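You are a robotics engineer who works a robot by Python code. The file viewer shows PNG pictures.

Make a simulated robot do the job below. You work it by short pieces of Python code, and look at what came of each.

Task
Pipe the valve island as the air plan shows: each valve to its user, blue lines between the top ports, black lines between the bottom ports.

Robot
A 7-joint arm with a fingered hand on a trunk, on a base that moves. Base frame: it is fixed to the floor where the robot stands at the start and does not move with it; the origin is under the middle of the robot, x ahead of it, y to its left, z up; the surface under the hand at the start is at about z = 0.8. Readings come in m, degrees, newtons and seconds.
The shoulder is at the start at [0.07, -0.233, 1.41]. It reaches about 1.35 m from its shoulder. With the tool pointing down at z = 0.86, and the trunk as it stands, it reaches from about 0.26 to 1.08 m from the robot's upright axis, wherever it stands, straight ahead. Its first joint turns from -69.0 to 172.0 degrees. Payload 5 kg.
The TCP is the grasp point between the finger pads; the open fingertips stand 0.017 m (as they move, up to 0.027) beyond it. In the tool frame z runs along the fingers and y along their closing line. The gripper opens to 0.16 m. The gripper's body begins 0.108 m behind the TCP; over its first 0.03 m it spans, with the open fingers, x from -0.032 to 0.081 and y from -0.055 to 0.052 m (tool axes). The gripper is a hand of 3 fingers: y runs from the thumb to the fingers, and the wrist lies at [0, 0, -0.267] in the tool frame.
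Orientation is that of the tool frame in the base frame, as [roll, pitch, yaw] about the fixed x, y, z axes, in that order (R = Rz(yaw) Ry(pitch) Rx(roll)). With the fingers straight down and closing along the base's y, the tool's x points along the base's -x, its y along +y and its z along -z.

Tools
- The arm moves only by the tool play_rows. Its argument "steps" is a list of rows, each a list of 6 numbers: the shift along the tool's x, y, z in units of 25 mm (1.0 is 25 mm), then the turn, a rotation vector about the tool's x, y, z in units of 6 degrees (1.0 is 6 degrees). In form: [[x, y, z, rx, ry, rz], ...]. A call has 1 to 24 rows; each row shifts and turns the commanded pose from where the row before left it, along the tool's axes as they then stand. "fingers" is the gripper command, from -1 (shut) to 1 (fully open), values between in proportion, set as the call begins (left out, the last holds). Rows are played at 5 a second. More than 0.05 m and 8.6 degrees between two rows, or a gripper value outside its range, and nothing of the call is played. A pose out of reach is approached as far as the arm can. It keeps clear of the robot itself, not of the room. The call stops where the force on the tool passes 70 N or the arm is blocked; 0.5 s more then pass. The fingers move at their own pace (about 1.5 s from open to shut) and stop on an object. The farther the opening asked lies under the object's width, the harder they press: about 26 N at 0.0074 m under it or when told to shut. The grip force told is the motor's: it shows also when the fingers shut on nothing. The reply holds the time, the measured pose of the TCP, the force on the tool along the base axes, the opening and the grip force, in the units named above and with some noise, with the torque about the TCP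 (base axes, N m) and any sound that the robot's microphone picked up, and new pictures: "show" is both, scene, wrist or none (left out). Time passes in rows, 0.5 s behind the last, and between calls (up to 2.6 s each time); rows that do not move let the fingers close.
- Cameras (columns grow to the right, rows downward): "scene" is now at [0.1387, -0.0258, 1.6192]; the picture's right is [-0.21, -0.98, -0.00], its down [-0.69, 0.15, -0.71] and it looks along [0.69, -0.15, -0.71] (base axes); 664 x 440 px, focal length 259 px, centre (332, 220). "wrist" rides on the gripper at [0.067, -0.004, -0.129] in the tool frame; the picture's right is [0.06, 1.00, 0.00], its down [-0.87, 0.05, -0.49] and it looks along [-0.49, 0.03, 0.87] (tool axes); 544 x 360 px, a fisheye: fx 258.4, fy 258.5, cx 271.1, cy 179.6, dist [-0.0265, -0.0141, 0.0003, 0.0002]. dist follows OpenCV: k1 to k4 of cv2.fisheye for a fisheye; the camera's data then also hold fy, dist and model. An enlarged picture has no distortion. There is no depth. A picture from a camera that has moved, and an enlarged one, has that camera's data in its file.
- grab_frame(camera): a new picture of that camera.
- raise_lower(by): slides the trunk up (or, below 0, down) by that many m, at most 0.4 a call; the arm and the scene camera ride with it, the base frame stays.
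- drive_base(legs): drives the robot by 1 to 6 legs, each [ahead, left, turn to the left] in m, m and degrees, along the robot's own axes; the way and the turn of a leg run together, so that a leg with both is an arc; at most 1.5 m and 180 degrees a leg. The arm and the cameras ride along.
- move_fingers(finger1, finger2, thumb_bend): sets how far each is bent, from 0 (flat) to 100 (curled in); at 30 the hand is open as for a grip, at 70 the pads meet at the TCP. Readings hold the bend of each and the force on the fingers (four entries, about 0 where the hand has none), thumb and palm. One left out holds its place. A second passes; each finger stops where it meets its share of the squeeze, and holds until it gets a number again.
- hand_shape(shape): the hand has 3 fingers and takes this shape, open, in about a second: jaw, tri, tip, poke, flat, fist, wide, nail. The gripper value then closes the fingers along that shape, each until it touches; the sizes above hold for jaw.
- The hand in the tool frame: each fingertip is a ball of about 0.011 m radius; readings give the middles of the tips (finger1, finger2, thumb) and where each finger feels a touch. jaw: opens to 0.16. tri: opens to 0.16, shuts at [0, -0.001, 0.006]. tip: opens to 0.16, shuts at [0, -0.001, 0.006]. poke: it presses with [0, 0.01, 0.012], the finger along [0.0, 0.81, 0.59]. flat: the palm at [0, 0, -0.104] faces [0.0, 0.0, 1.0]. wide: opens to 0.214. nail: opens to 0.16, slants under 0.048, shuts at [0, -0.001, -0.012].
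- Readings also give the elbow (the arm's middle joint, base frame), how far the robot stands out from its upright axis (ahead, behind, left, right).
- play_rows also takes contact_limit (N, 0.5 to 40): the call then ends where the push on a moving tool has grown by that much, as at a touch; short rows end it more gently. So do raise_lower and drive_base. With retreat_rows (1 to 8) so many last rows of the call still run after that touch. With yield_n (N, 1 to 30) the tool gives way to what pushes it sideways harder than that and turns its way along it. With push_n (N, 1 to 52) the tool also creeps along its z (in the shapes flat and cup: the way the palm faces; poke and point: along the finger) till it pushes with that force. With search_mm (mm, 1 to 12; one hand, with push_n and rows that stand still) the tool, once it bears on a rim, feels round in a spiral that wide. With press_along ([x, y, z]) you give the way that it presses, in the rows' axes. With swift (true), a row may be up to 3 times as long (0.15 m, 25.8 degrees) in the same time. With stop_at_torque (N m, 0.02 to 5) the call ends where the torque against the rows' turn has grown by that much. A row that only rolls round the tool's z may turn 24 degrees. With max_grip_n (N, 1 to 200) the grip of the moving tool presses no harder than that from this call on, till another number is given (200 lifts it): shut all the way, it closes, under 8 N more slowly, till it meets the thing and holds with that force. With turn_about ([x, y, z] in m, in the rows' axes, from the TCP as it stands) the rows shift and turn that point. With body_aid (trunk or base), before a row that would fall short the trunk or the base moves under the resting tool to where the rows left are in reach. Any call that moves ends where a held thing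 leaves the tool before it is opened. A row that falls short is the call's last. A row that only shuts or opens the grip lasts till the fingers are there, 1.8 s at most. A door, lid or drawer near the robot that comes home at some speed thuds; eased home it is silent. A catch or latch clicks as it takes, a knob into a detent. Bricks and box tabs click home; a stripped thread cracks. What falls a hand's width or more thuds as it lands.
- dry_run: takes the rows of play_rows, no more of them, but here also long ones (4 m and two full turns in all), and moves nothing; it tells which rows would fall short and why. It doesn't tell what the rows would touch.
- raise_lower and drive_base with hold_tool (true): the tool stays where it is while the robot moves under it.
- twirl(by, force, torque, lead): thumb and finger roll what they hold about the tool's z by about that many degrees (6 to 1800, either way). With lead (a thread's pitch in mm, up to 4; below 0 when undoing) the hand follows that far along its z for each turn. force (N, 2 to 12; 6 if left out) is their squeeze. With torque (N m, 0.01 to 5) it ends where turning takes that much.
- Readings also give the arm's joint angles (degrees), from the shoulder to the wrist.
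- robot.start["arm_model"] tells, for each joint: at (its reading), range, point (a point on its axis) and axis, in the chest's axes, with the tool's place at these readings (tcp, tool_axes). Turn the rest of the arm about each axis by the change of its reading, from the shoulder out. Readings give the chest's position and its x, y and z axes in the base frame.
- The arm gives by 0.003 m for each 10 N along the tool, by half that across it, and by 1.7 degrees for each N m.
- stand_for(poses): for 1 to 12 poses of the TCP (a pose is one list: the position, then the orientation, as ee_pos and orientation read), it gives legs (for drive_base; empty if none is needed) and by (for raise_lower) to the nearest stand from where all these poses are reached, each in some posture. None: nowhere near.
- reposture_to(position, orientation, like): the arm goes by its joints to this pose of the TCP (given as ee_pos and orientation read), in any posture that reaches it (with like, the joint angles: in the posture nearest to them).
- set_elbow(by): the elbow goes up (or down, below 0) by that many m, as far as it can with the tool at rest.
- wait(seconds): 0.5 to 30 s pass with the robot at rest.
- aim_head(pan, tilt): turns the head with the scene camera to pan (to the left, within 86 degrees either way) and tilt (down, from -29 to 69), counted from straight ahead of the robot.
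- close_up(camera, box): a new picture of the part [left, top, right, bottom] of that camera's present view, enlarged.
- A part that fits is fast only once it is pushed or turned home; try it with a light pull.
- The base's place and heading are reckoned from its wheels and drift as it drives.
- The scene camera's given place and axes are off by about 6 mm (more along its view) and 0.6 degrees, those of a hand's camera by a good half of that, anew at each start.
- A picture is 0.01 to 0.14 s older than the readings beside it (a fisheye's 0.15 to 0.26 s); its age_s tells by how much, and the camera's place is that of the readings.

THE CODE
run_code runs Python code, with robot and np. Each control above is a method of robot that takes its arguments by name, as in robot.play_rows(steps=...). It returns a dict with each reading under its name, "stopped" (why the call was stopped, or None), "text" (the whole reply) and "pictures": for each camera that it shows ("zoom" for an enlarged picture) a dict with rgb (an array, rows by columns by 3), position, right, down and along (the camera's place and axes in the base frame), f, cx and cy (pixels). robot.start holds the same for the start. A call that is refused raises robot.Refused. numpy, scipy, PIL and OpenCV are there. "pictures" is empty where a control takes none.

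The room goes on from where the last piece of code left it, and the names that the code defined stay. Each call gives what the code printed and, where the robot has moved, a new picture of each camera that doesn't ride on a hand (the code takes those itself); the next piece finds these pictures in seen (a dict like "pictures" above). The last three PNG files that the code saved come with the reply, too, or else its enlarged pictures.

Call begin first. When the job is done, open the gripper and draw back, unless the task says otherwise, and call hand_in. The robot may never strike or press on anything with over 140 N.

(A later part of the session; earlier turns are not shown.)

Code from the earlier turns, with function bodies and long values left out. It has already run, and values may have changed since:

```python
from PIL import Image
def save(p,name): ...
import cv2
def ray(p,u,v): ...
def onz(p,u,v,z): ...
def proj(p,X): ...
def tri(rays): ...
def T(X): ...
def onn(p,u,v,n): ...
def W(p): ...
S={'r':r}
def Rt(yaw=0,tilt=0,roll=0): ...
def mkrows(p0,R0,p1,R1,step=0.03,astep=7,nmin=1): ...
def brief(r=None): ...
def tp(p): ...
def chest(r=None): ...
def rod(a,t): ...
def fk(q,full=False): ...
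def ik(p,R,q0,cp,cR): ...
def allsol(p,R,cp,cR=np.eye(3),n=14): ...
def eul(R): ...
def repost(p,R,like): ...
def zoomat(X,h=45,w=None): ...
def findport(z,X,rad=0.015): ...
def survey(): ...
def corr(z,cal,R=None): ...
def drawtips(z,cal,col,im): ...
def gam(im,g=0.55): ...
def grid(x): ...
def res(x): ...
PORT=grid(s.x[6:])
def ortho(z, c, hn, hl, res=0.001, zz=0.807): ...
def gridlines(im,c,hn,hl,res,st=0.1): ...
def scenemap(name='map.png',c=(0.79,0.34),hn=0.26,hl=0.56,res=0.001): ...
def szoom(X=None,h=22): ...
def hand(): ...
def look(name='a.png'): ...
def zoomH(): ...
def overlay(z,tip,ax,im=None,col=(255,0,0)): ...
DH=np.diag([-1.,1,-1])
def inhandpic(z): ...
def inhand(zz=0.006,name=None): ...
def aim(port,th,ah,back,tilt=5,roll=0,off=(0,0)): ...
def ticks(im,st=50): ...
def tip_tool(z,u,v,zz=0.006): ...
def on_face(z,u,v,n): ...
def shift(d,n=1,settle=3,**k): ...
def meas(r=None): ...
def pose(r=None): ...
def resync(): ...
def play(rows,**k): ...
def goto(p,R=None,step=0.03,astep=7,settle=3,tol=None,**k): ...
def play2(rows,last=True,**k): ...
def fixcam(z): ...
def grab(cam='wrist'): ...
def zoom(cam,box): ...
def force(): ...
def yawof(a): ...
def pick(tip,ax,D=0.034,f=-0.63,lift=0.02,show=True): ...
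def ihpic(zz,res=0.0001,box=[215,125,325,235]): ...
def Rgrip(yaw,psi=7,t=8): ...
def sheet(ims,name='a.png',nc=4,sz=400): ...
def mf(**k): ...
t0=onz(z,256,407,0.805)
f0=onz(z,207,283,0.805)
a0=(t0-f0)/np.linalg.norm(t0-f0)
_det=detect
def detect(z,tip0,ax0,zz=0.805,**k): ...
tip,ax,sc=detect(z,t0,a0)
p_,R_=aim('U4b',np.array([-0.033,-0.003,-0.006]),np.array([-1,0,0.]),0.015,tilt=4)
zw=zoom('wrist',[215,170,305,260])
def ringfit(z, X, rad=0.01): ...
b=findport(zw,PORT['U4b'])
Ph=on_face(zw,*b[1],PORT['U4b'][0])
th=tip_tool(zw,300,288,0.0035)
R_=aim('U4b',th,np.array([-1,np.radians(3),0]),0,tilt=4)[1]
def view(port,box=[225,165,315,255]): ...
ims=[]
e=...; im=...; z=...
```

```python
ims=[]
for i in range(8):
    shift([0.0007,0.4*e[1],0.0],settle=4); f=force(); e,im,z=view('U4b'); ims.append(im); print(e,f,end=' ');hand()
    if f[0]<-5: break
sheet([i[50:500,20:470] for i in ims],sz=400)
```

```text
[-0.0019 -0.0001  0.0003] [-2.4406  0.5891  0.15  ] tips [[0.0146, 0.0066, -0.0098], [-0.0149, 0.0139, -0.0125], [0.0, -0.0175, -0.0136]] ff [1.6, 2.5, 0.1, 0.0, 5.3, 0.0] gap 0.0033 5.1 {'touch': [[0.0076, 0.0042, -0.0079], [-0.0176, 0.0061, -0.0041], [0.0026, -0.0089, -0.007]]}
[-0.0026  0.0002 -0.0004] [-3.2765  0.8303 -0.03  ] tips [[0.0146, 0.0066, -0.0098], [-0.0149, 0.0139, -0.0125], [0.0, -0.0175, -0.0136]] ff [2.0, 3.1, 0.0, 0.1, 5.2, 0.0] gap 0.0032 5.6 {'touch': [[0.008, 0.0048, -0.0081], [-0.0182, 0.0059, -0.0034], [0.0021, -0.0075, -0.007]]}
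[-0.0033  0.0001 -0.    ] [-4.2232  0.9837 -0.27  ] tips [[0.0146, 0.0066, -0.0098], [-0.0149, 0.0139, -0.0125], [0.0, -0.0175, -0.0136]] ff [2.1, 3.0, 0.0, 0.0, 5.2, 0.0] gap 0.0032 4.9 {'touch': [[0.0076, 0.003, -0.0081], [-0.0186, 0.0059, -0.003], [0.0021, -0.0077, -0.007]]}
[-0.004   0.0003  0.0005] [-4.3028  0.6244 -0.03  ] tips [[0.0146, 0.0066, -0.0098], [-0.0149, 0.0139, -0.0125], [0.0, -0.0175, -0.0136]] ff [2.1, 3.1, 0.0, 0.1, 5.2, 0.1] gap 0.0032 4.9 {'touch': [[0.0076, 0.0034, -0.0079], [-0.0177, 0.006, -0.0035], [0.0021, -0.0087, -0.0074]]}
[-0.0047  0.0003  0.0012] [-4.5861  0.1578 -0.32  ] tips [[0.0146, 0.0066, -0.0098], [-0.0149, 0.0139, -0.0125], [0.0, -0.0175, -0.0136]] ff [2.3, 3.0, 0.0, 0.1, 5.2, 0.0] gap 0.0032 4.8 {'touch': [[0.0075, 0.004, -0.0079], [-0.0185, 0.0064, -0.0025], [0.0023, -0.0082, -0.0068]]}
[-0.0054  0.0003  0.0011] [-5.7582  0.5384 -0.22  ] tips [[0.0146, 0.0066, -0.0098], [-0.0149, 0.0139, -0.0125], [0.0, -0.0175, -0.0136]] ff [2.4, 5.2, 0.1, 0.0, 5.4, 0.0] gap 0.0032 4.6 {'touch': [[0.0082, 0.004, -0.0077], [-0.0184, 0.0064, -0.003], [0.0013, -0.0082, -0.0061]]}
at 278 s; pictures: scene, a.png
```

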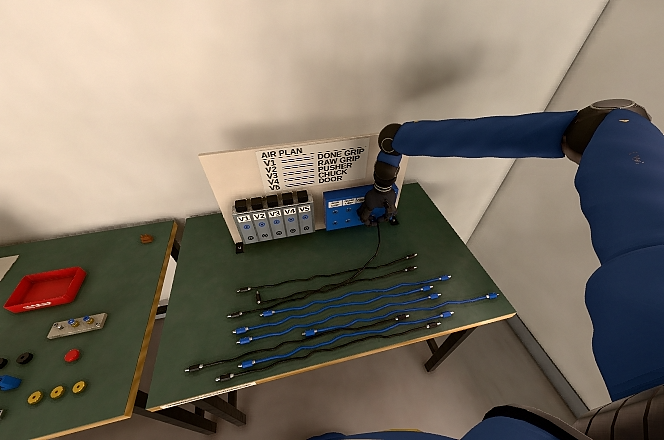

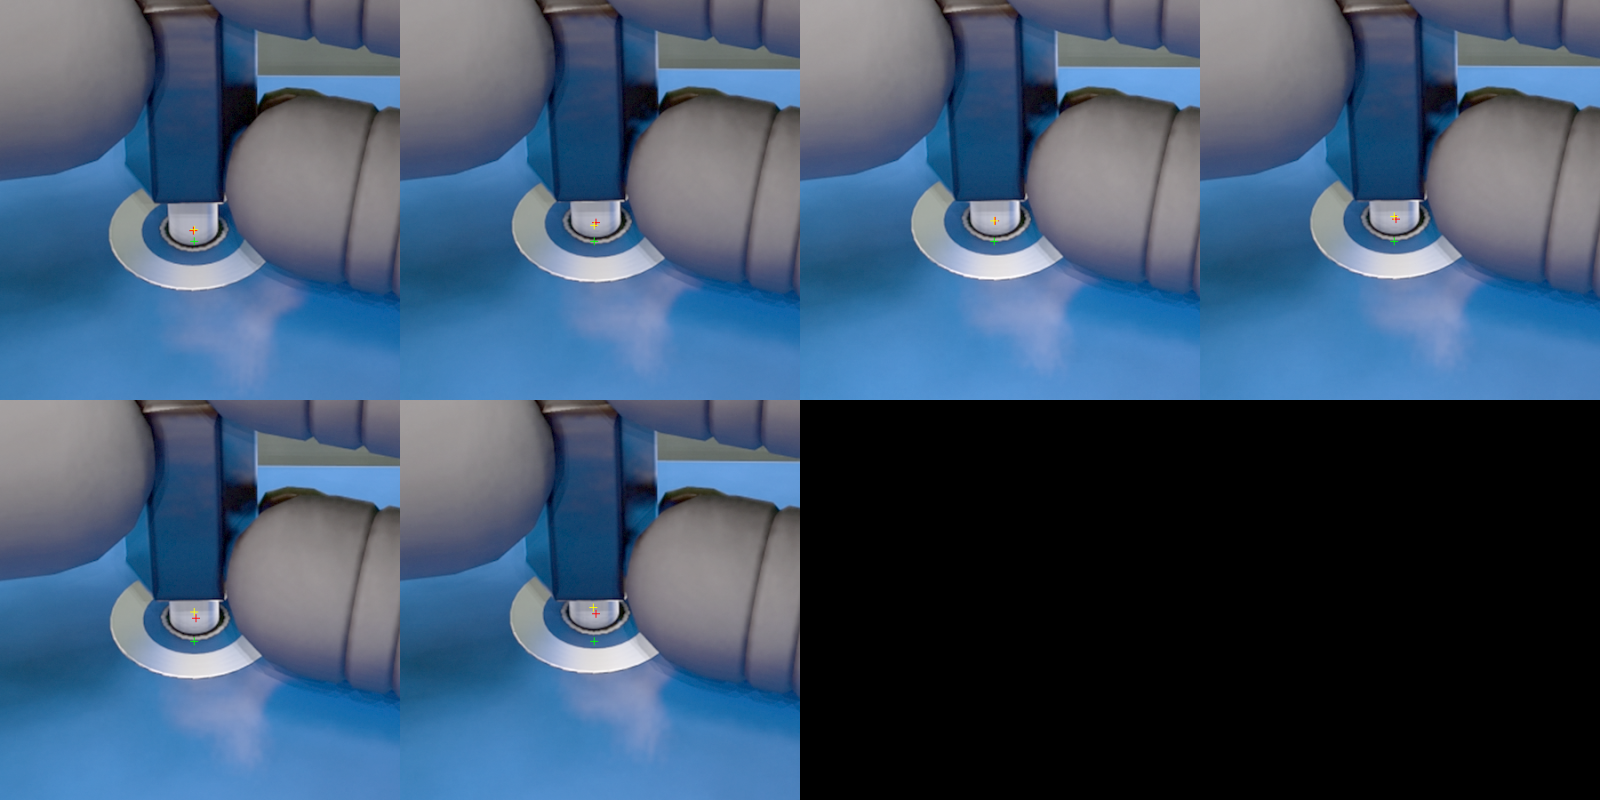

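```python
shift([-0.0008,0,0]); print(force())
play([[0]*6]*6,fingers=-0.68); hand(); print(force())
ims=[gam(zoom('wrist',[200,105,340,245])['rgb'])]
shift([-0.012,0,0],n=4); print(force())
z=zoom('wrist',[200,125,340,265]); ims.append(gam(z['rgb']))
s_=szoom(PORT['U4b'],h=22); ims.append(gam(s_['rgb'],0.7)[:,112:552])
sheet(ims,sz=544)
```

```text
[-2.5546  0.9626 -0.55  ]
tips [[0.0147, 0.0227, -0.0118], [-0.0147, 0.0243, -0.011], [0.0001, -0.0242, -0.0123]] ff [0.0, 3.5, 0.0, 0.1, 0.0, 0.1] gap 0.0263 0.1 {'touch': [None, [-0.0259, 0.0526, -0.0223], None]}
[-2.3659 -0.2127 -0.15  ]
[-0.0397  0.1274 -0.02  ]
at 283 s; pictures: scene, a.png
```

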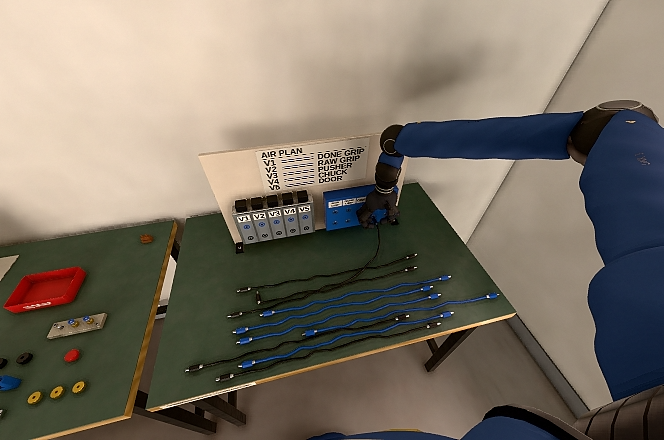

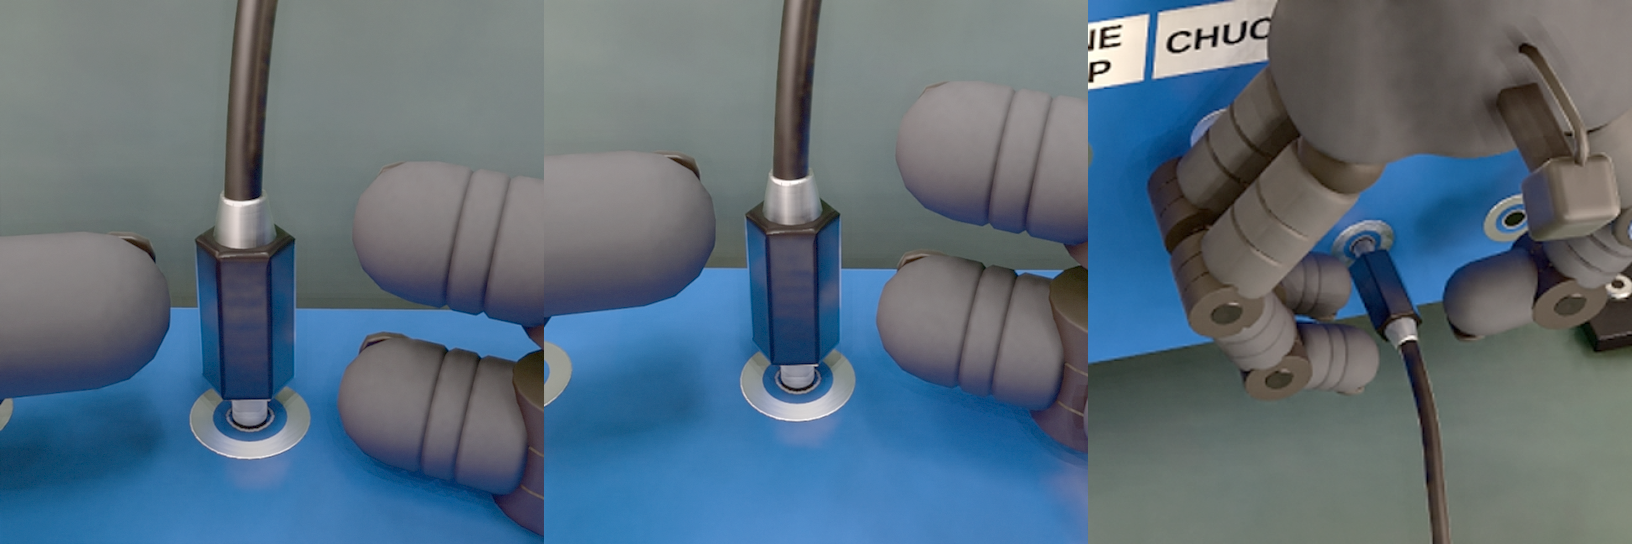

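```python
play([[0]*6]*3,fingers=-0.5)
shift([-0.01,0,0.045],n=5,contact_limit=5); shift([-0.03,0,0.01],n=2)
S['r']=robot.hand_shape(shape='tip'); play([[0]*6]*6,fingers=-0.55,max_grip_n=15)
MIDT=np.array([-0.0075,-0.001,0.0055])
Rg=Rgrip(0,23,30); P=PORT['U4b']
goto(P+np.array([-0.045,0,0.03])-Rg@MIDT,Rg,step=0.01,astep=4)
z=zoom('wrist',[190,70,370,250]); 
c,rr,s_=ringfit(zoomat(P),P); print(c,P,rr,s_)
im=overlay(z,c+np.array([0.003,0,0]),np.array([1.,0,0])); Image.fromarray(im).save('a.png'); brief()
```

```text
[1.0027 0.1523 0.8755] [1.0027 0.1538 0.8749] 0.01029 94.55178
p [0.9488 0.1517 0.9055] F [ 0.3488  0.3544 -0.14  ] gap 0.036 0.0 q [85.5, 59.0, -108.3, 115.0, -49.4, -34.6, 21.5]
at 296 s; pictures: scene, a.png
```

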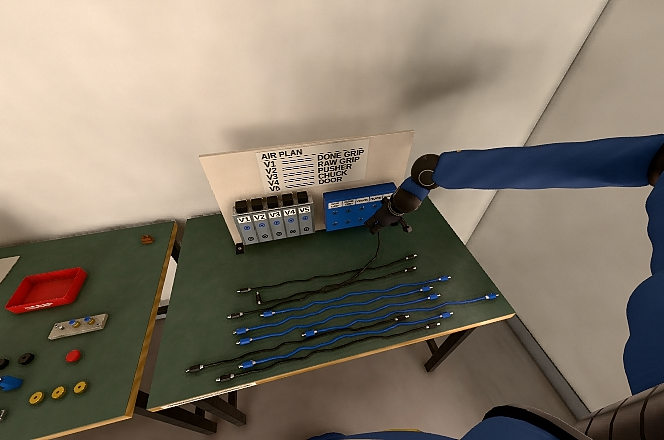

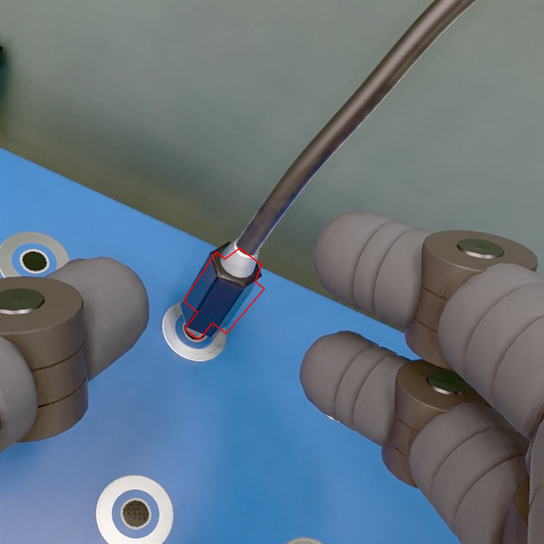

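```python
def sounds(r=None):
    r=r or S['r']; return [l for l in r['text'].split('\n') if any(w in l.lower() for w in ('click','sound','heard','thud','crack','microphone'))]
goto(c+np.array([-0.027,0,0.015])-Rg@MIDT,Rg,step=0.006,settle=1,contact_limit=4)
goto(c+np.array([-0.027,0,0.0])-Rg@MIDT,Rg,step=0.004,contact_limit=3); print(force())
ims=[gam(zoom('wrist',[200,95,340,235])['rgb'])]
mf(finger2=72,thumb_bend=72); print(force()); hand(); ims.append(gam(zoom('wrist',[200,95,340,235])['rgb']))
mf(finger2=72,thumb_bend=72); print(force()); hand()
sheet(ims,sz=544)
```

```text
[ 0.0349 -0.3966  0.06  ]
[0.1942 0.183  0.25  ]
tips [[0.0147, 0.0286, 0.006], [-0.0149, 0.0171, 0.0068], [0.0005, -0.0102, 0.0034]] ff [0.0, 7.6, 0.1, 0.0, 8.0, 0.0] gap 0.0261 7.7 {'touch': [None, [-0.0109, 0.0118, 0.0102], [-0.0013, -0.0019, 0.0073]]}
[ 2.0422 -0.046   0.5   ]
tips [[0.0151, 0.0301, 0.0074], [-0.0155, 0.0206, 0.0087], [-0.0006, -0.0067, 0.0019]] ff [0.0, 7.6, 0.0, 0.1, 8.5, 0.0] gap 0.0254 8.4 {'touch': [None, [-0.0108, 0.0145, 0.009], [-0.0031, 0.0007, 0.006]]}
at 301 s; pictures: scene, a.png
```

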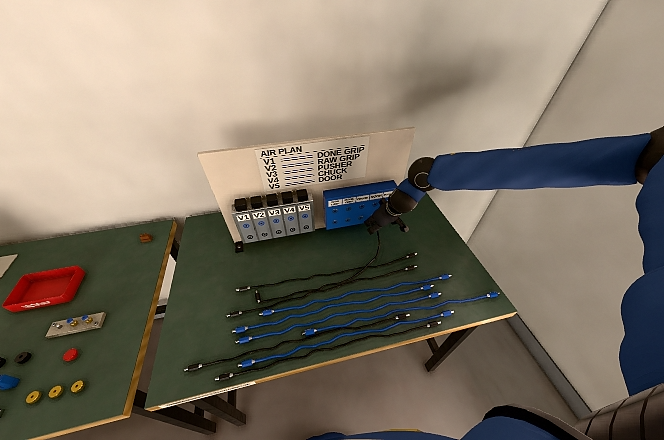

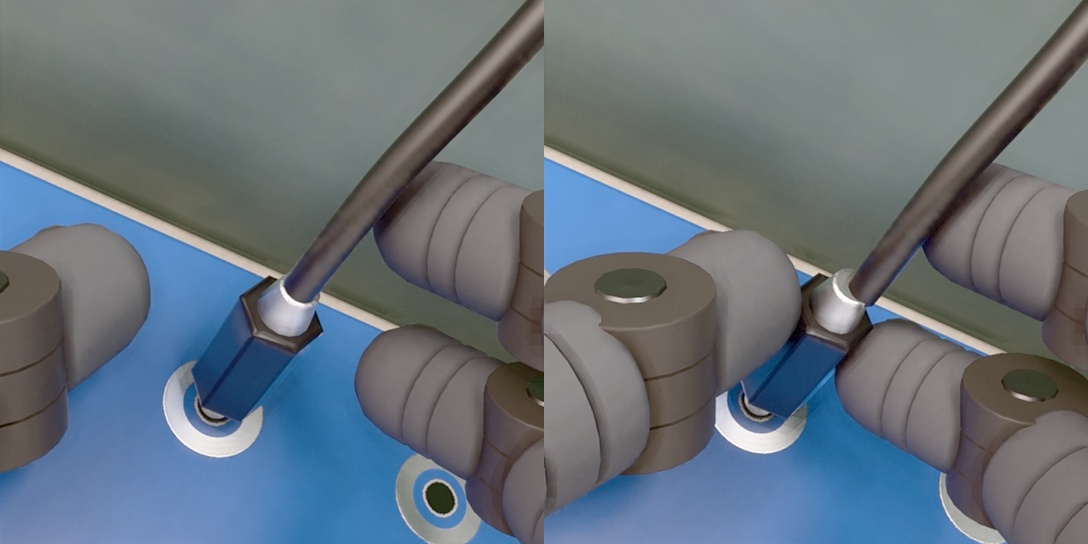

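```python
look('a.png'); print(S['r']['text'])
```

```text
t: 301.0
ee_pos: [0.9102, -0.358, 0.876]
orientation: [-167.3, 27.6, 175.8]
ft_force: [1.2, 0.3, 0.4]
mean force: [1.74, -1.07, 0.5]
ft_torque: [-0.02, 0.01, 0.0]
finger_gap: 0.0254
grasp_force: 8.4
shape: fingers
bend: [60.0, 65.0, 72.0]
finger forces: [0.0, 7.6, 0.0, 0.1, 8.5, 0.0]
fingertips: [[0.0151, 0.0301, 0.0074], [-0.0155, 0.0206, 0.0087], [-0.0006, -0.0067, 0.0019]]
touch: [-, [-0.0108, 0.0145, 0.009], [-0.0031, 0.0007, 0.006]]
joint angles: [85.5, 57.4, -110.5, 111.8, -46.2, -33.6, 19.7]
elbow: [0.3993, -0.4474, 1.3598]
trunk travel left (down, up): [-0.789, 0.151]
robot x, y, heading: [0.4151, 0.35, -31.4]
stands out: [0.815, 0.28, 0.28, 0.787]
chest position: [0.4173, 0.3378, 1.3978]
chest axes: [[0.852, -0.5235, -0.0041], [0.5235, 0.852, 0.005], [0.0009, -0.0064, 1.0]]
head pan, tilt: [-12.0, 45.0]
at 301 s; pictures: a.png
```

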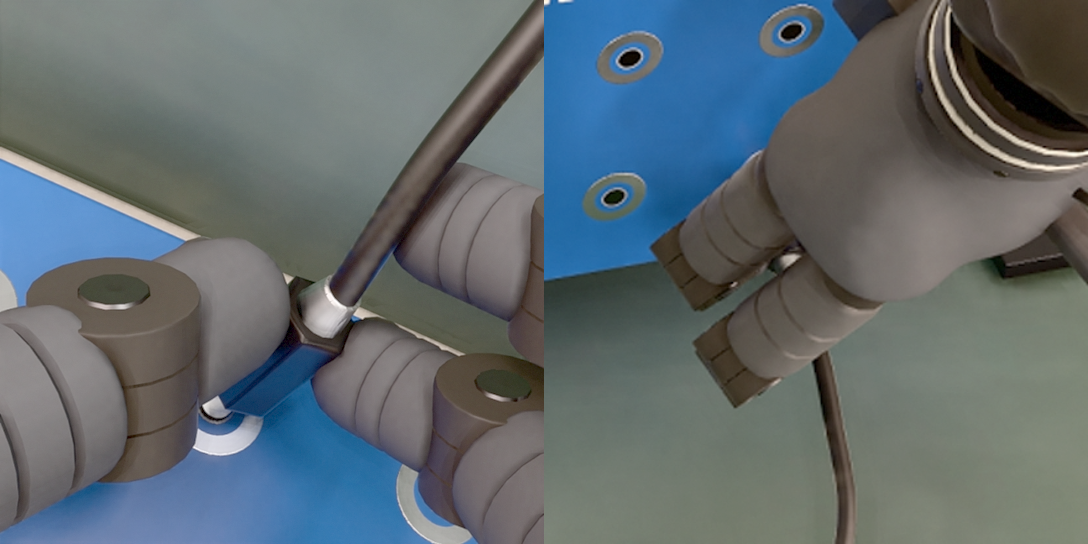

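```python
def midt():
    t=np.array(S['r']['fingertips']); return (t[1]+t[2])/2
p,R=pose(); m=p+R@midt(); print(m-c)
shift([0,(c-m)[1],(c-m)[2]],n=4); print(force()); hand()
ims=[gam(zoom('wrist',[200,95,340,235])['rgb'])]
for i in range(14):
    shift([0.001,0,0],settle=2); f=force(); p,R=pose(); print((p+R@midt()-c),f,S['r']['finger forces'],sounds())
    if i%4==3: ims.append(gam(zoom('wrist',[200,95,340,235])['rgb']))
    if f[0]<-18 or sounds(): break
ims.append(gam(zoom('wrist',[200,95,340,235])['rgb'])); sheet(ims,nc=3,sz=450); hand()
```

```text
[-0.0294  0.0075 -0.0011]
[-1.7751  1.9278 -0.38  ]
tips [[0.0151, 0.0293, 0.0064], [-0.0146, 0.0146, 0.006], [0.0005, -0.0119, 0.0057]] ff [0.0, 5.1, 0.1, 0.0, 3.1, 0.0] gap 0.0288 3.7 {'touch': [None, [-0.0117, 0.0092, 0.0115], [-0.0003, -0.0031, 0.0101]]}
[-0.0281 -0.002   0.001 ] [-3.2047  1.9958  0.07  ] [0.0, 6.7, 0.0, 0.0, 3.9, 0.0] []
[-0.0276 -0.0007  0.0004] [-2.331   2.2052 -0.13  ] [0.1, 6.8, 0.0, 0.1, 4.8, 0.0] []
[-0.0266 -0.0007  0.0004] [-4.428   1.5126 -0.21  ] [0.0, 7.4, 0.1, 0.1, 4.8, 0.0] []
[-0.0258 -0.0004  0.0004] [-5.4856  1.7169 -0.06  ] [0.1, 7.0, 0.1, 0.0, 4.6, 0.0] []
[-0.0252 -0.0006  0.0007] [-6.2377  2.5283  0.55  ] [0.0, 7.4, 0.0, 0.0, 4.1, 0.0] []
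[-0.0242 -0.0006  0.0007] [-7.5358  1.955   0.42  ] [0.1, 7.3, 0.0, 0.1, 4.6, 0.0] []
[-0.0231  0.0004  0.0005] [-7.5519  1.3086  0.61  ] [0.0, 7.0, 0.0, 0.0, 4.4, 0.0] []
[-0.0221  0.0004  0.0005] [-7.5077  2.898   0.66  ] [0.0, 8.0, 0.0, 0.0, 3.7, 0.0] []
[-0.021  -0.0004  0.0004] [-7.7782  2.6473  0.45  ] [0.0, 7.2, 0.0, 0.0, 3.8, 0.1] []
[-0.0204 -0.0001  0.0007] [-8.0509  2.4996  0.92  ] [0.0, 7.4, 0.0, 0.0, 3.7, 0.1] []
[-0.0195  0.0002  0.001 ] [-8.5199  3.0247  1.33  ] [0.0, 7.9, 0.0, 0.0, 4.1, 0.0] []
[-0.0183  0.0003  0.0017] [-8.4685  3.6106  1.45  ] [0.0, 7.8, 0.0, 0.0, 3.9, 0.0] []
[-0.0173  0.0003  0.0017] [-10.0339   3.3561   1.95  ] [0.0, 8.5, 0.1, 0.1, 4.3, 0.1] []
[-0.0163  0.0003  0.0017] [-10.6262   3.1606   2.11  ] [0.0, 8.9, 0.1, 0.0, 4.6, 0.1] []
tips [[0.0151, 0.0293, 0.0064], [-0.0152, 0.0174, 0.0063], [-0.0013, -0.003, 0.0004]] ff [0.0, 8.9, 0.1, 0.0, 4.6, 0.1] gap 0.0206 7.0 {'touch': [None, [-0.0129, 0.0106, 0.0107], [-0.002, 0.0051, 0.0065]]}
at 313 s; pictures: scene, a.png
```

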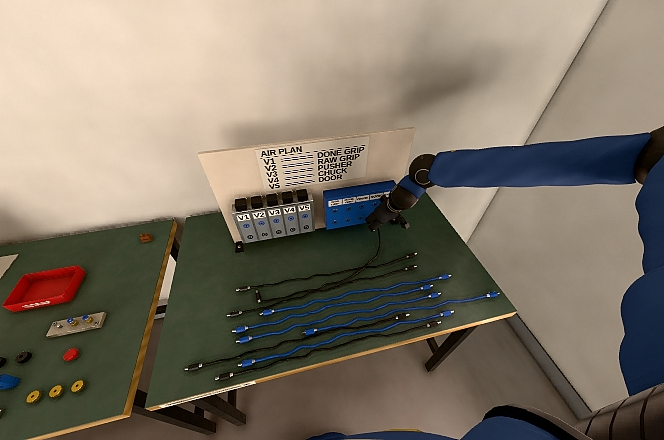

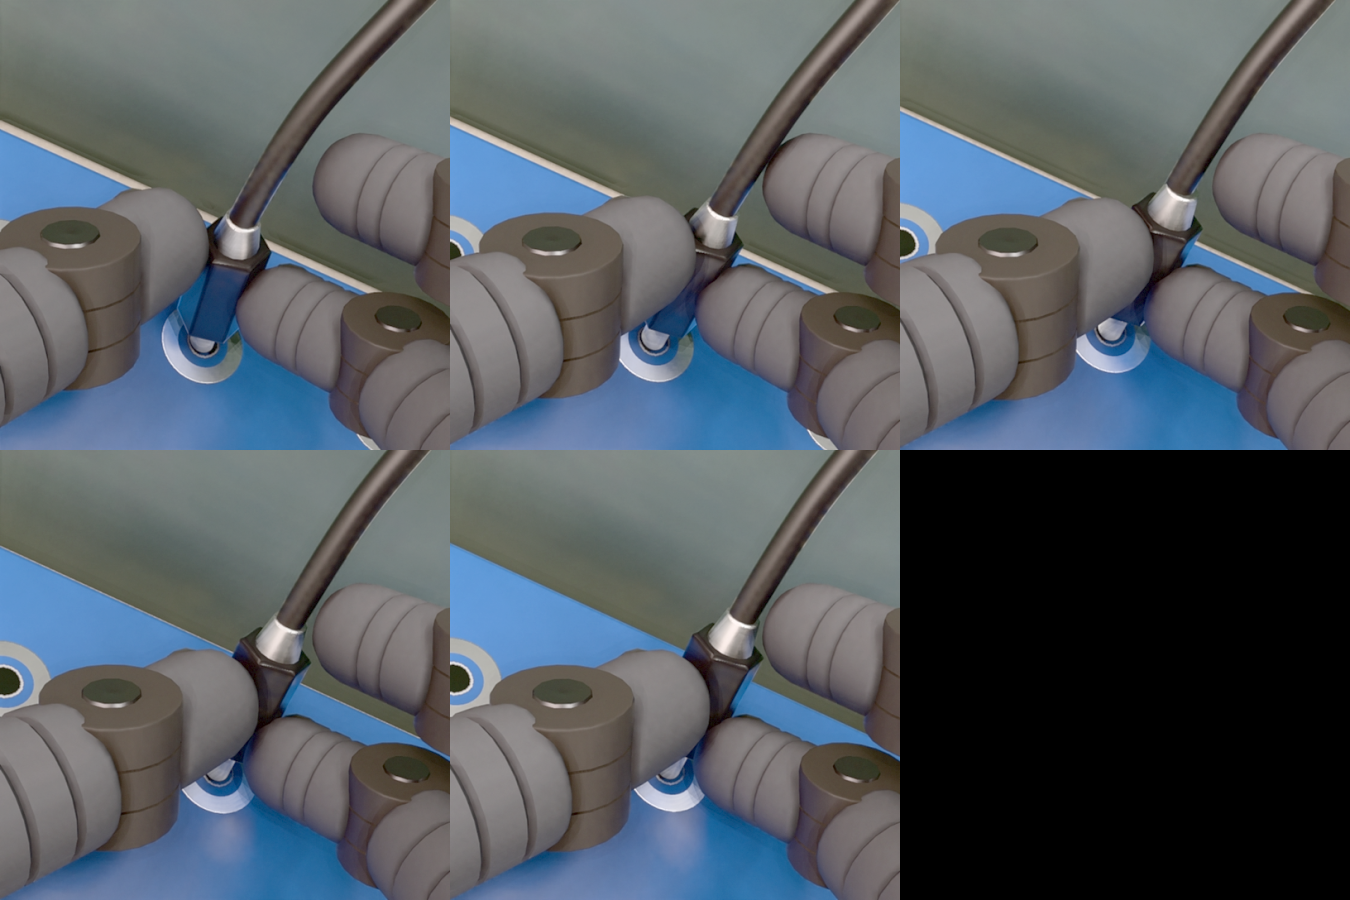

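```python
shift([-0.003,0,0],n=3); print(force())
mf(finger2=60,thumb_bend=60); print(force()); hand()
shift([-0.02,0,0.015],n=5)
look('a.png');
```

```text
[-5.4147  3.1019  2.11  ]
[-1.6471  1.1339  0.78  ]
tips [[0.0151, 0.0293, 0.0064], [-0.0149, 0.0297, 0.0056], [-0.0002, -0.0304, 0.0056]] ff [0.1, 0.0, 0.1, 0.0, 0.7, 0.0] gap 0.0463 0.2 {'touch': [None, None, [-0.007, -0.0344, 0.0189]]}
at 317 s; pictures: scene, a.png
```

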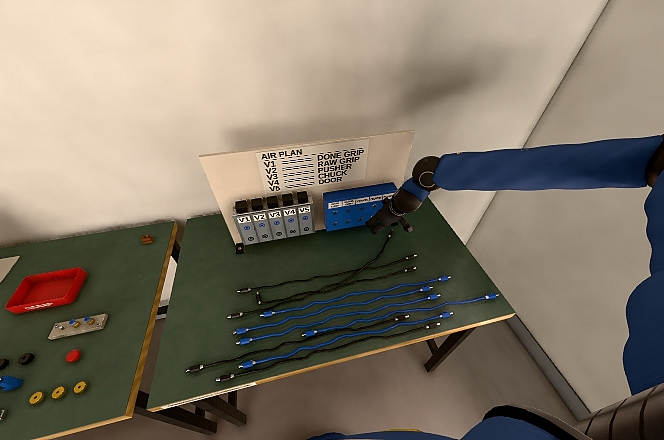

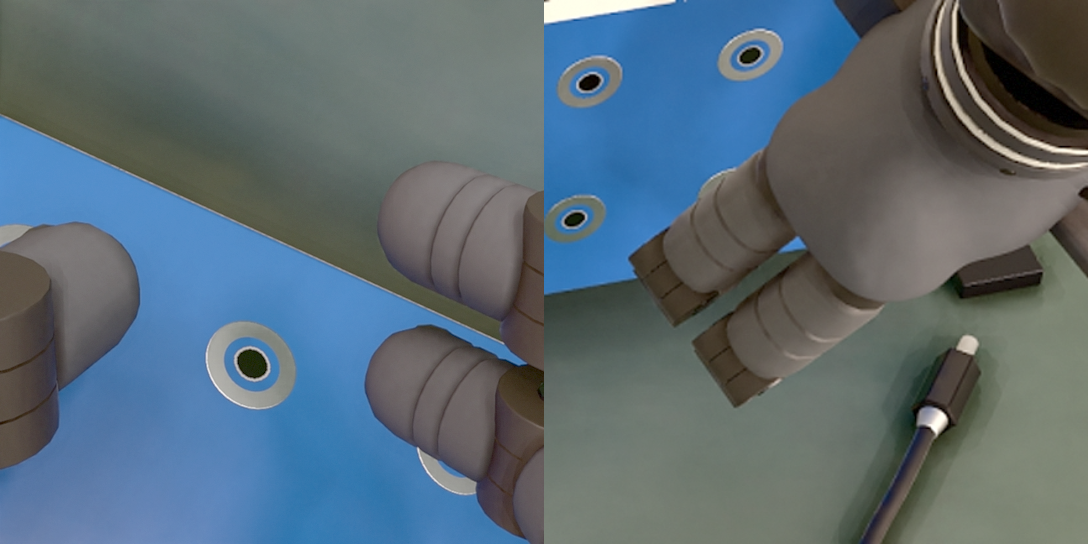

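```python
goto([0.90,0.10,0.90],Rt(0,5),step=0.01,astep=4)
S['r']=robot.hand_shape(shape='nail'); play([[0]*6]*5,fingers=-0.5,max_grip_n=5)
goto([0.90,0.10,0.86],Rt(-10,0),step=0.01,astep=4)
def wmap(c,hn=0.08,hl=0.1,res=0.0003,name='b.png',box=None,zz=0.803):
    z=zoom('wrist',box) if box else grab(); im=ortho(z,c,hn,hl,res,zz); Image.fromarray(gridlines(gam(im),c,hn,hl,res,0.02)).save(name); return z
z=wmap((0.92,0.11),box=[150,20,390,260]); scenemap();
```

```text
at 326 s; pictures: scene, b.png, map.png
```

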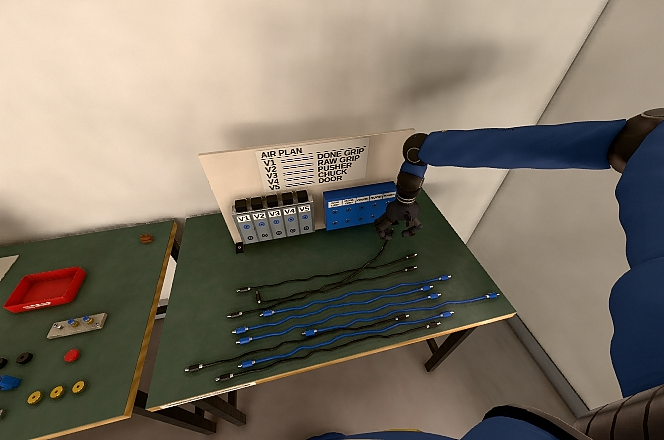

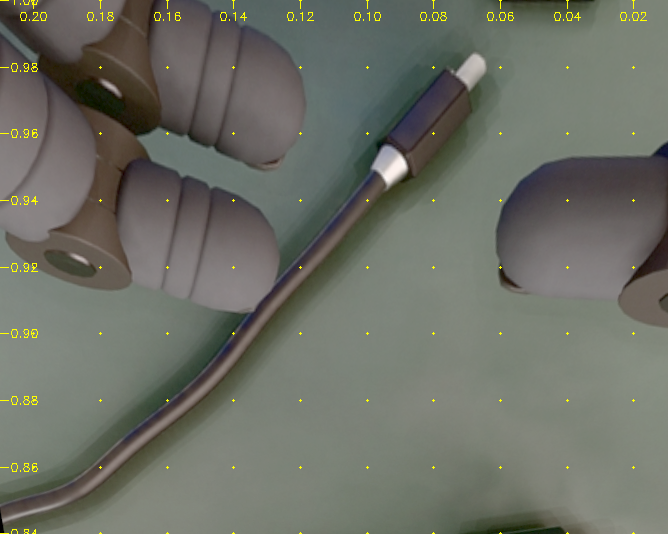

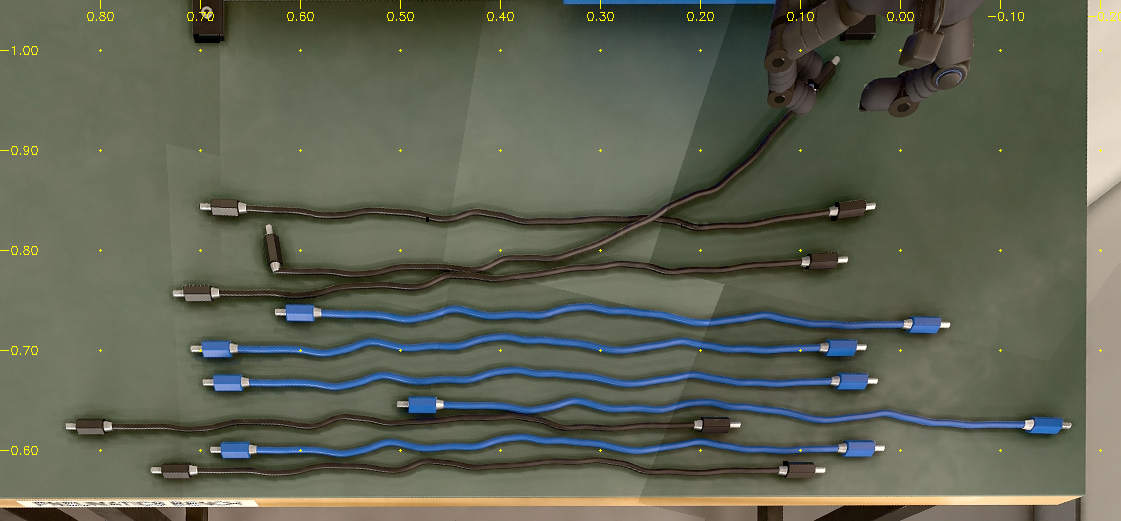

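```python
def drag(p0,yaw0,p1,yaw1,lift=0.006,f=-0.7):
    goto([p0[0],p0[1],0.83],Rt(yaw0),step=0.012,astep=4,fingers=f)
    goto([p0[0],p0[1],0.805],step=0.005,settle=1,contact_limit=6)
    shift([0,0,-0.009],n=6,settle=1,contact_limit=3)
    play([[0]*6]*8,fingers=-0.94,max_grip_n=5,push_n=2); hand()
    shift([0,0,lift],n=2); goto([p1[0],p1[1],0.7985+lift],Rt(yaw1),step=0.008,astep=3); hand()
    goto([p1[0],p1[1],0.801],step=0.003,contact_limit=3)
    play([[0]*6]*5,fingers=-0.6); shift([0,0,0.04],n=4)
drag((0.909,0.128),-41,(0.885,0.045),-75)
goto([0.90,-0.01,0.845],Rt(-75),step=0.012)
z=wmap((0.90,0.0),hn=0.05,hl=0.08,box=[170,30,370,230])
```

```text
STOPPED stopped in row 7: the force on the tool changed by as much as was asked; the commanded pos
STOPPED stopped in row 6: the held thing left the tool; the commanded pose is now the measured one
tips [[0.0154, 0.0098, -0.0123], [-0.0152, 0.0101, -0.012], [-0.0002, -0.0129, -0.0148]] ff [0.2, 0.0, 0.0, 0.1, 0.1, 0.1] gap 0.0034 5.0 {}
tips [[0.015, 0.0133, -0.0106], [-0.0147, 0.0134, -0.0115], [0.0007, -0.0141, -0.0131]] ff [0.1, 0.0, 0.1, 0.0, 0.1, 0.0] gap 0.0044 0.0 {}
at 345 s; pictures: scene, b.png
```

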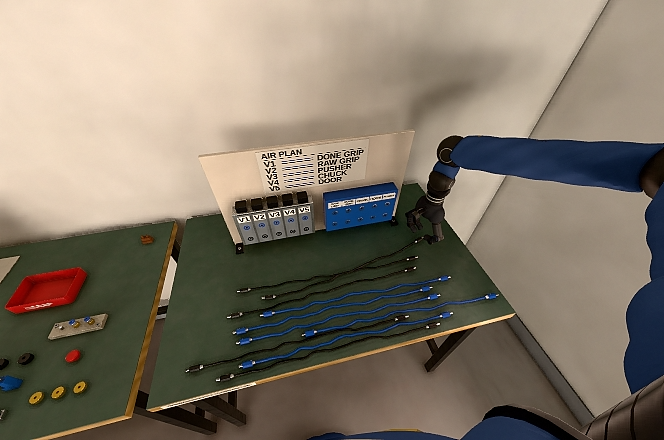

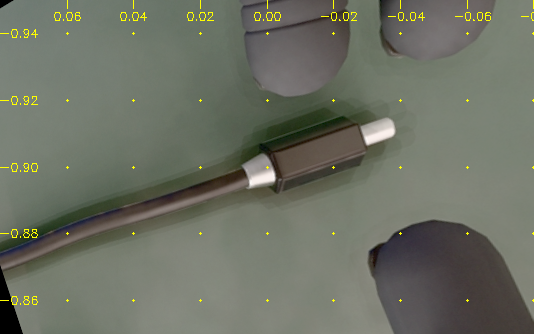

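```python
tip,ax,sc=detect(z,[0.912,-0.038,0.805],[0.31,-0.95,0]); print(tip,ax,sc)
im=pick(tip,ax,D=0.035)
def nosefind(zz=0.0065,box=[215,125,325,235]):
    z=inhandpic(zoom('wrist',box)); res_=0.0001; c=(0.012,0); hn,hl=0.032,0.02
    im=ortho(z,c,hn,hl,res_,zz); g=im.astype(np.float32); v=cv2.GaussianBlur(g[...,2]*0.5+g[...,0]*0.25+g[...,1]*0.25,(0,0),1.5)
    gx=cv2.Sobel(v,cv2.CV_32F,1,0,scale=1/8);gy=cv2.Sobel(v,cv2.CV_32F,0,1,scale=1/8)
    gx=np.clip(gx,-6,6);gy=np.clip(gy,-6,6)
    # nose outline: two sides and a flattened end; inward gradient positive
    best=None; ts=np.radians(np.linspace(-70,70,21))
    for a in np.radians(np.arange(-12,13,2)):
        P=[(s_,t_,0,-np.sign(t_)) for s_ in np.linspace(-55,-8,20) for t_ in (-29,29)]+[(-6+19*np.cos(t),29*np.sin(t),-np.cos(t),-0.6*np.sin(t)) for t in ts]
        K1=np.zeros((161,161),np.float32);K2=K1.copy()
        for s_,t_,ns,nt in P:
            y=int(round(80-(s_*np.cos(a)-t_*np.sin(a))));x=int(round(80-(s_*np.sin(a)+t_*np.cos(a))))
            K2[y,x]+=-(ns*np.cos(a)-nt*np.sin(a));K1[y,x]+=-(ns*np.sin(a)+nt*np.cos(a))
        M=cv2.filter2D(gx,-1,K1)+cv2.filter2D(gy,-1,K2); M[:50]=0;M[220:]=0;M[:,:130]=0;M[:,330:]=0
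        i,j=np.unravel_index(M.argmax(),M.shape)
        if best is None or M[i,j]>best[0]: best=(M[i,j],a,i,j)
    sc,a,i,j=best; t=np.array([c[0]+hn-i*res_,c[1]+hl-j*res_,zz])
    # yaw from the long edges of the body
    bs=[]
    for a2 in np.arange(-14,14.1,0.5):
        ar=np.radians(a2); ss=np.arange(-290,-110,4.); tt=np.arange(-60,61.)
        Y=(i-(ss[:,None]*np.cos(ar)-tt[None]*np.sin(ar))).astype(np.float32);X=(j-(ss[:,None]*np.sin(ar)+tt[None]*np.cos(ar))).astype(np.float32)
        bs.append(((cv2.remap(gx,X,Y,cv2.INTER_LINEAR).mean(0)**2).sum(),a2))
    a2=max(bs)[1]; ar=np.radians(a2)
    o=gridlines(gam(im),c,hn,hl,res_,0.01); cv2.drawMarker(o,(int(j),int(i)),(255,0,0),cv2.MARKER_CROSS,11,1)
    cv2.line(o,(int(j+30*np.sin(ar)),int(i+30*np.cos(ar))),(int(j+450*np.sin(ar)),int(i+450*np.cos(ar))),(0,255,0),1)
    print('nose',t,'yaw',a2,'score',round(float(sc)))
    return DH@t,a2,o
def carry(port,via=None,back=0.04,roll=0):
    if via is not None: goto(*via,step=0.015,astep=4,settle=0)
    p_,R_=aim(port,np.array([-0.033,-0.003,-0.006]),np.array([-1,0,0.]),back,tilt=4,roll=roll)
    goto(p_,R_,step=0.012,astep=4); hand()
carry('U4b',([0.92,0.08,0.86],Rt(-30)))
th,psi,o=nosefind(); Image.fromarray(o).save('a.png')
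```

```text
[ 0.9121 -0.0379  0.805 ] [ 0.3268 -0.9451  0.    ] 1217.6072
STOPPED stopped in row 7: the force on the tool changed by as much as was asked; the commanded pos
down [ 0.9005 -0.002   0.7991]
tips [[0.0148, 0.0075, -0.0109], [-0.0151, 0.0138, -0.0121], [0.0004, -0.019, -0.0135]] ff [0.5, 2.5, 0.1, 0.0, 6.5, 0.0] gap 0.0056 4.8 {'touch': [[0.0148, 0.0072, -0.0008], [-0.0168, 0.0057, -0.0078], [0.0002, -0.0103, -0.0089]]}
tips [[0.0147, 0.0065, -0.0102], [-0.0156, 0.0145, -0.011], [0.0004, -0.019, -0.0135]] ff [0.0, 2.3, 0.0, 0.0, 4.9, 0.0] gap 0.0054 5.2 {'touch': [None, [-0.0162, 0.0054, -0.0087], [0.001, -0.011, -0.0082]]}
tips [[0.0147, 0.0065, -0.0102], [-0.0156, 0.0145, -0.011], [0.0004, -0.019, -0.0135]] ff [0.0, 2.3, 0.1, 0.1, 4.8, 0.0] gap 0.0054 4.7 {'touch': [None, [-0.0153, 0.0063, -0.0072], [0.0013, -0.0096, -0.0078]]}
nose [ 0.0339 -0.0024  0.0065] yaw 2.5 score 378
at 359 s; pictures: scene, a.png
```

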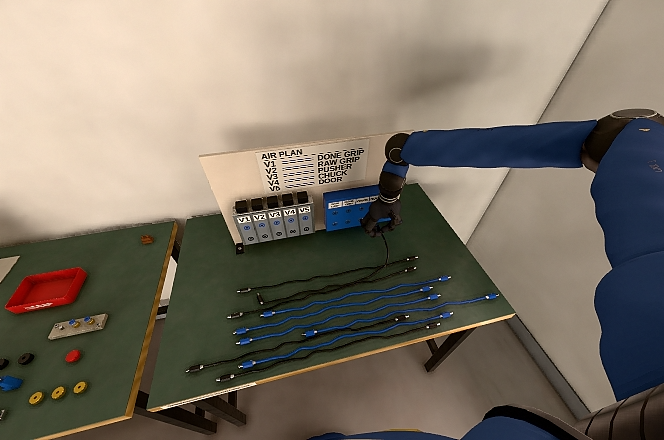

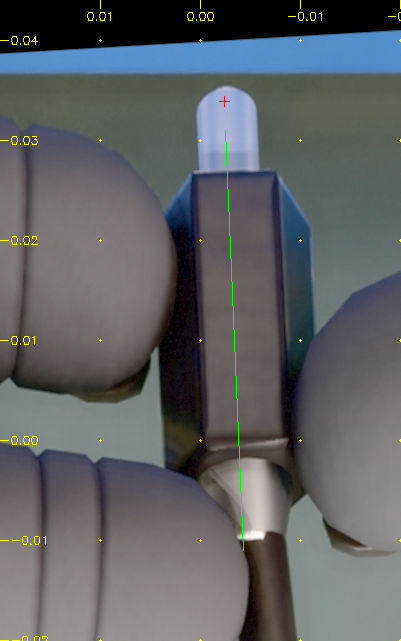

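```python
def zH(): return gam(zoom('wrist',[200,105,340,245])['rgb'])
def approach(port,psi,tilt=4,roll=0):
    global th
    ps=np.radians(psi); R_=aim(port,th,np.array([-np.cos(ps),np.sin(ps),0]),0,tilt=tilt,roll=roll)[1]
    P=PORT[port].copy()
    goto(P+np.array([-0.012,0,0])-R_@th,R_,step=0.006,astep=2,contact_limit=4)
    e,im,z=view(port); shift([e[0]-0.005,e[1],e[2]],n=3,contact_limit=3); e,im,z=view(port)
    shift([e[0]-0.003,e[1],e[2]],n=2); e,im,z=view(port); print('aligned',e,force())
    return e,im
def enter(port,e,depth=0.0055,fmax=4,nmax=16):
    ims=[];f0=force()*0
    for i in range(nmax):
        g=0.6 if e[0]>0 else 0.3
        shift([0.0007,g*e[1],g*e[2] if e[0]>-0.001 else 0],settle=3); f=force()-f0; e,im,z=view(port); ims.append(im[50:500,20:470])
        print(e*1000,f.round(1),S['r']['finger forces'],S['r']['finger_gap'])
        if f[0]<-fmax or e[0]<-depth: break
    return e,ims
e,im=approach('U4b',psi*0.5)
e,ims=enter('U4b',e); sheet([im[50:500,20:470]]+ims[1::2]+ims[-1:],sz=350); hand()
```

```text
aligned [ 0.003  -0.0009  0.002 ] [ 0.1251  0.1426 -0.49  ]
[ 2.3  -0.46  0.7 ] [-0.2 -0.  -0.3] [0.0, 2.2, 0.0, 0.0, 4.8, 0.0] 0.0054
[1.6   0.516 0.08 ] [ 0.  -0.  -0.4] [0.0, 2.0, 0.1, 0.0, 4.9, 0.0] 0.0054
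[ 0.9    -0.1936  1.032 ] [-0.1 -0.1 -0.3] [0.0, 2.1, 0.0, 0.0, 4.8, 0.0] 0.0054
[ 0.2     0.0226 -1.3872] [ 0.3  0.2 -0.1] [0.0, 2.1, 0.0, 0.0, 4.7, 0.1] 0.0054
[-0.5    -0.191  -0.0549] [ 0.   0.  -0.3] [0.0, 2.1, 0.0, 0.0, 4.8, 0.0] 0.0054
[-1.2    -0.3337  0.0616] [-0.1 -0.  -0.2] [0.0, 2.1, 0.0, 0.1, 4.8, 0.0] 0.0054
[-1.9    -0.4336  0.8616] [-0.1  0.2 -0.1] [0.0, 2.1, 0.0, 0.0, 4.8, 0.1] 0.0054
[-2.6    -0.4035  1.1616] [ 0.   0.1 -0.1] [0.1, 2.1, 0.0, 0.0, 4.9, 0.1] 0.0054
[-3.3    -0.2825  0.2616] [-0.4  0.3 -0.3] [0.0, 2.0, 0.0, 0.0, 5.0, 0.0] 0.0051
[-4.      0.3023  0.9616] [-1.8  1.   0.8] [0.0, 3.3, 0.0, 0.0, 5.1, 0.0] 0.0043
[-4.7     0.1116  1.2616] [-1.5  0.5  0.2] [0.0, 3.2, 0.1, 0.0, 5.0, 0.0] 0.0043
[-5.4     0.3781  1.0616] [-3.   0.7 -0.4] [0.1, 3.0, 0.1, 0.1, 4.5, 0.0] 0.0043
[-6.1     0.4647  0.6616] [-4.3  0.5  0.1] [0.0, 3.1, 0.0, 0.0, 4.5, 0.0] 0.0043
tips [[0.015, 0.0078, -0.0105], [-0.0156, 0.0145, -0.011], [-0.0002, -0.0181, -0.0129]] ff [0.0, 3.1, 0.0, 0.0, 4.5, 0.0] gap 0.0043 4.5 {'touch': [None, [-0.0161, 0.0067, -0.0067], [0.0014, -0.0103, -0.0076]]}
at 375 s; pictures: scene, a.png
```

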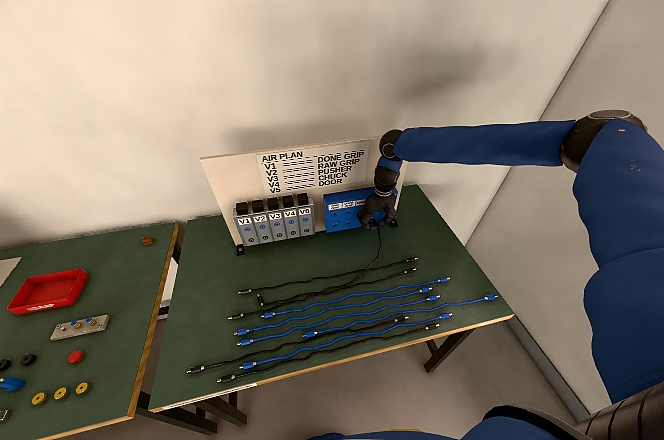

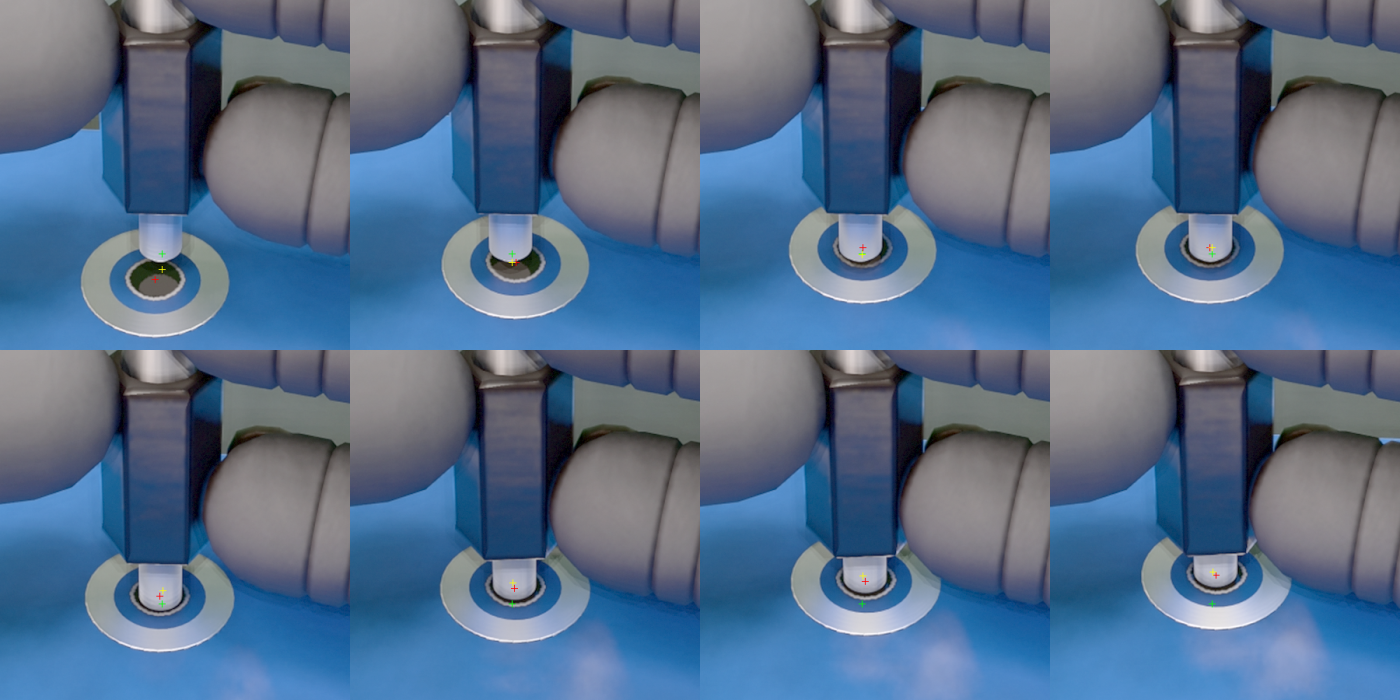

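```python
e,ims=enter('U4b',e,depth=0.009,fmax=5.5,nmax=4); hand()
shift([-0.0005,0,0]); play([[0]*6]*6,fingers=-0.68); hand(); print(force())
shift([-0.012,0,0],n=4); ims.append(zH())
sheet(ims,nc=5,sz=330)
def ferrule(port):
    P=PORT[port]; z=zoomat(P+np.array([-0.02,0,0]),70); c,rr,s_=ringfit(z,P); return z,c
z,c=ferrule('U4b'); print(c-PORT['U4b'])
t_,a_,sc=detect(z,c+np.array([0.004,0,0]),[1,0,0],zz=c[2],rng_=0.006,da=6); print(t_-c,a_,sc)
Image.fromarray(overlay(z,c+np.array([0.004,0,0]),np.array([1.,0,0]))).save('b.png')
```

```text
[-6.8    -0.4747 -0.2384] [-4.  -0.2  0.7] [0.2, 2.3, 0.1, 0.0, 6.0, 0.1] 0.003
[-7.5    -0.4323  0.6616] [-3.9 -0.4  0.9] [0.1, 2.6, 0.1, 0.1, 6.3, 0.0] 0.0028
[-8.2    -0.3026  1.5616] [-6.2 -0.4  1. ] [0.2, 3.3, 0.0, 0.1, 6.7, 0.0] 0.0031
tips [[0.0146, 0.007, -0.011], [-0.0148, 0.0129, -0.011], [-0.0005, -0.0171, -0.0129]] ff [0.2, 3.3, 0.0, 0.1, 6.7, 0.0] gap 0.0031 5.4 {'touch': [None, [-0.0164, 0.0054, -0.0065], [0.0006, -0.0091, -0.0067]]}
tips [[0.0153, 0.0231, -0.0122], [-0.0158, 0.0226, -0.0125], [0.0002, -0.0252, -0.0131]] ff [0.1, 0.0, 0.0, 0.1, 0.0, 0.0] gap 0.0248 0.0 {}
[-0.7061 -0.0999  0.24  ]
[ 0.     -0.0015  0.0016]
[ 0.0025 -0.0004  0.    ] [ 0.9998 -0.0175  0.    ] 621.95715
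at 384 s; pictures: scene, a.png, b.png
```

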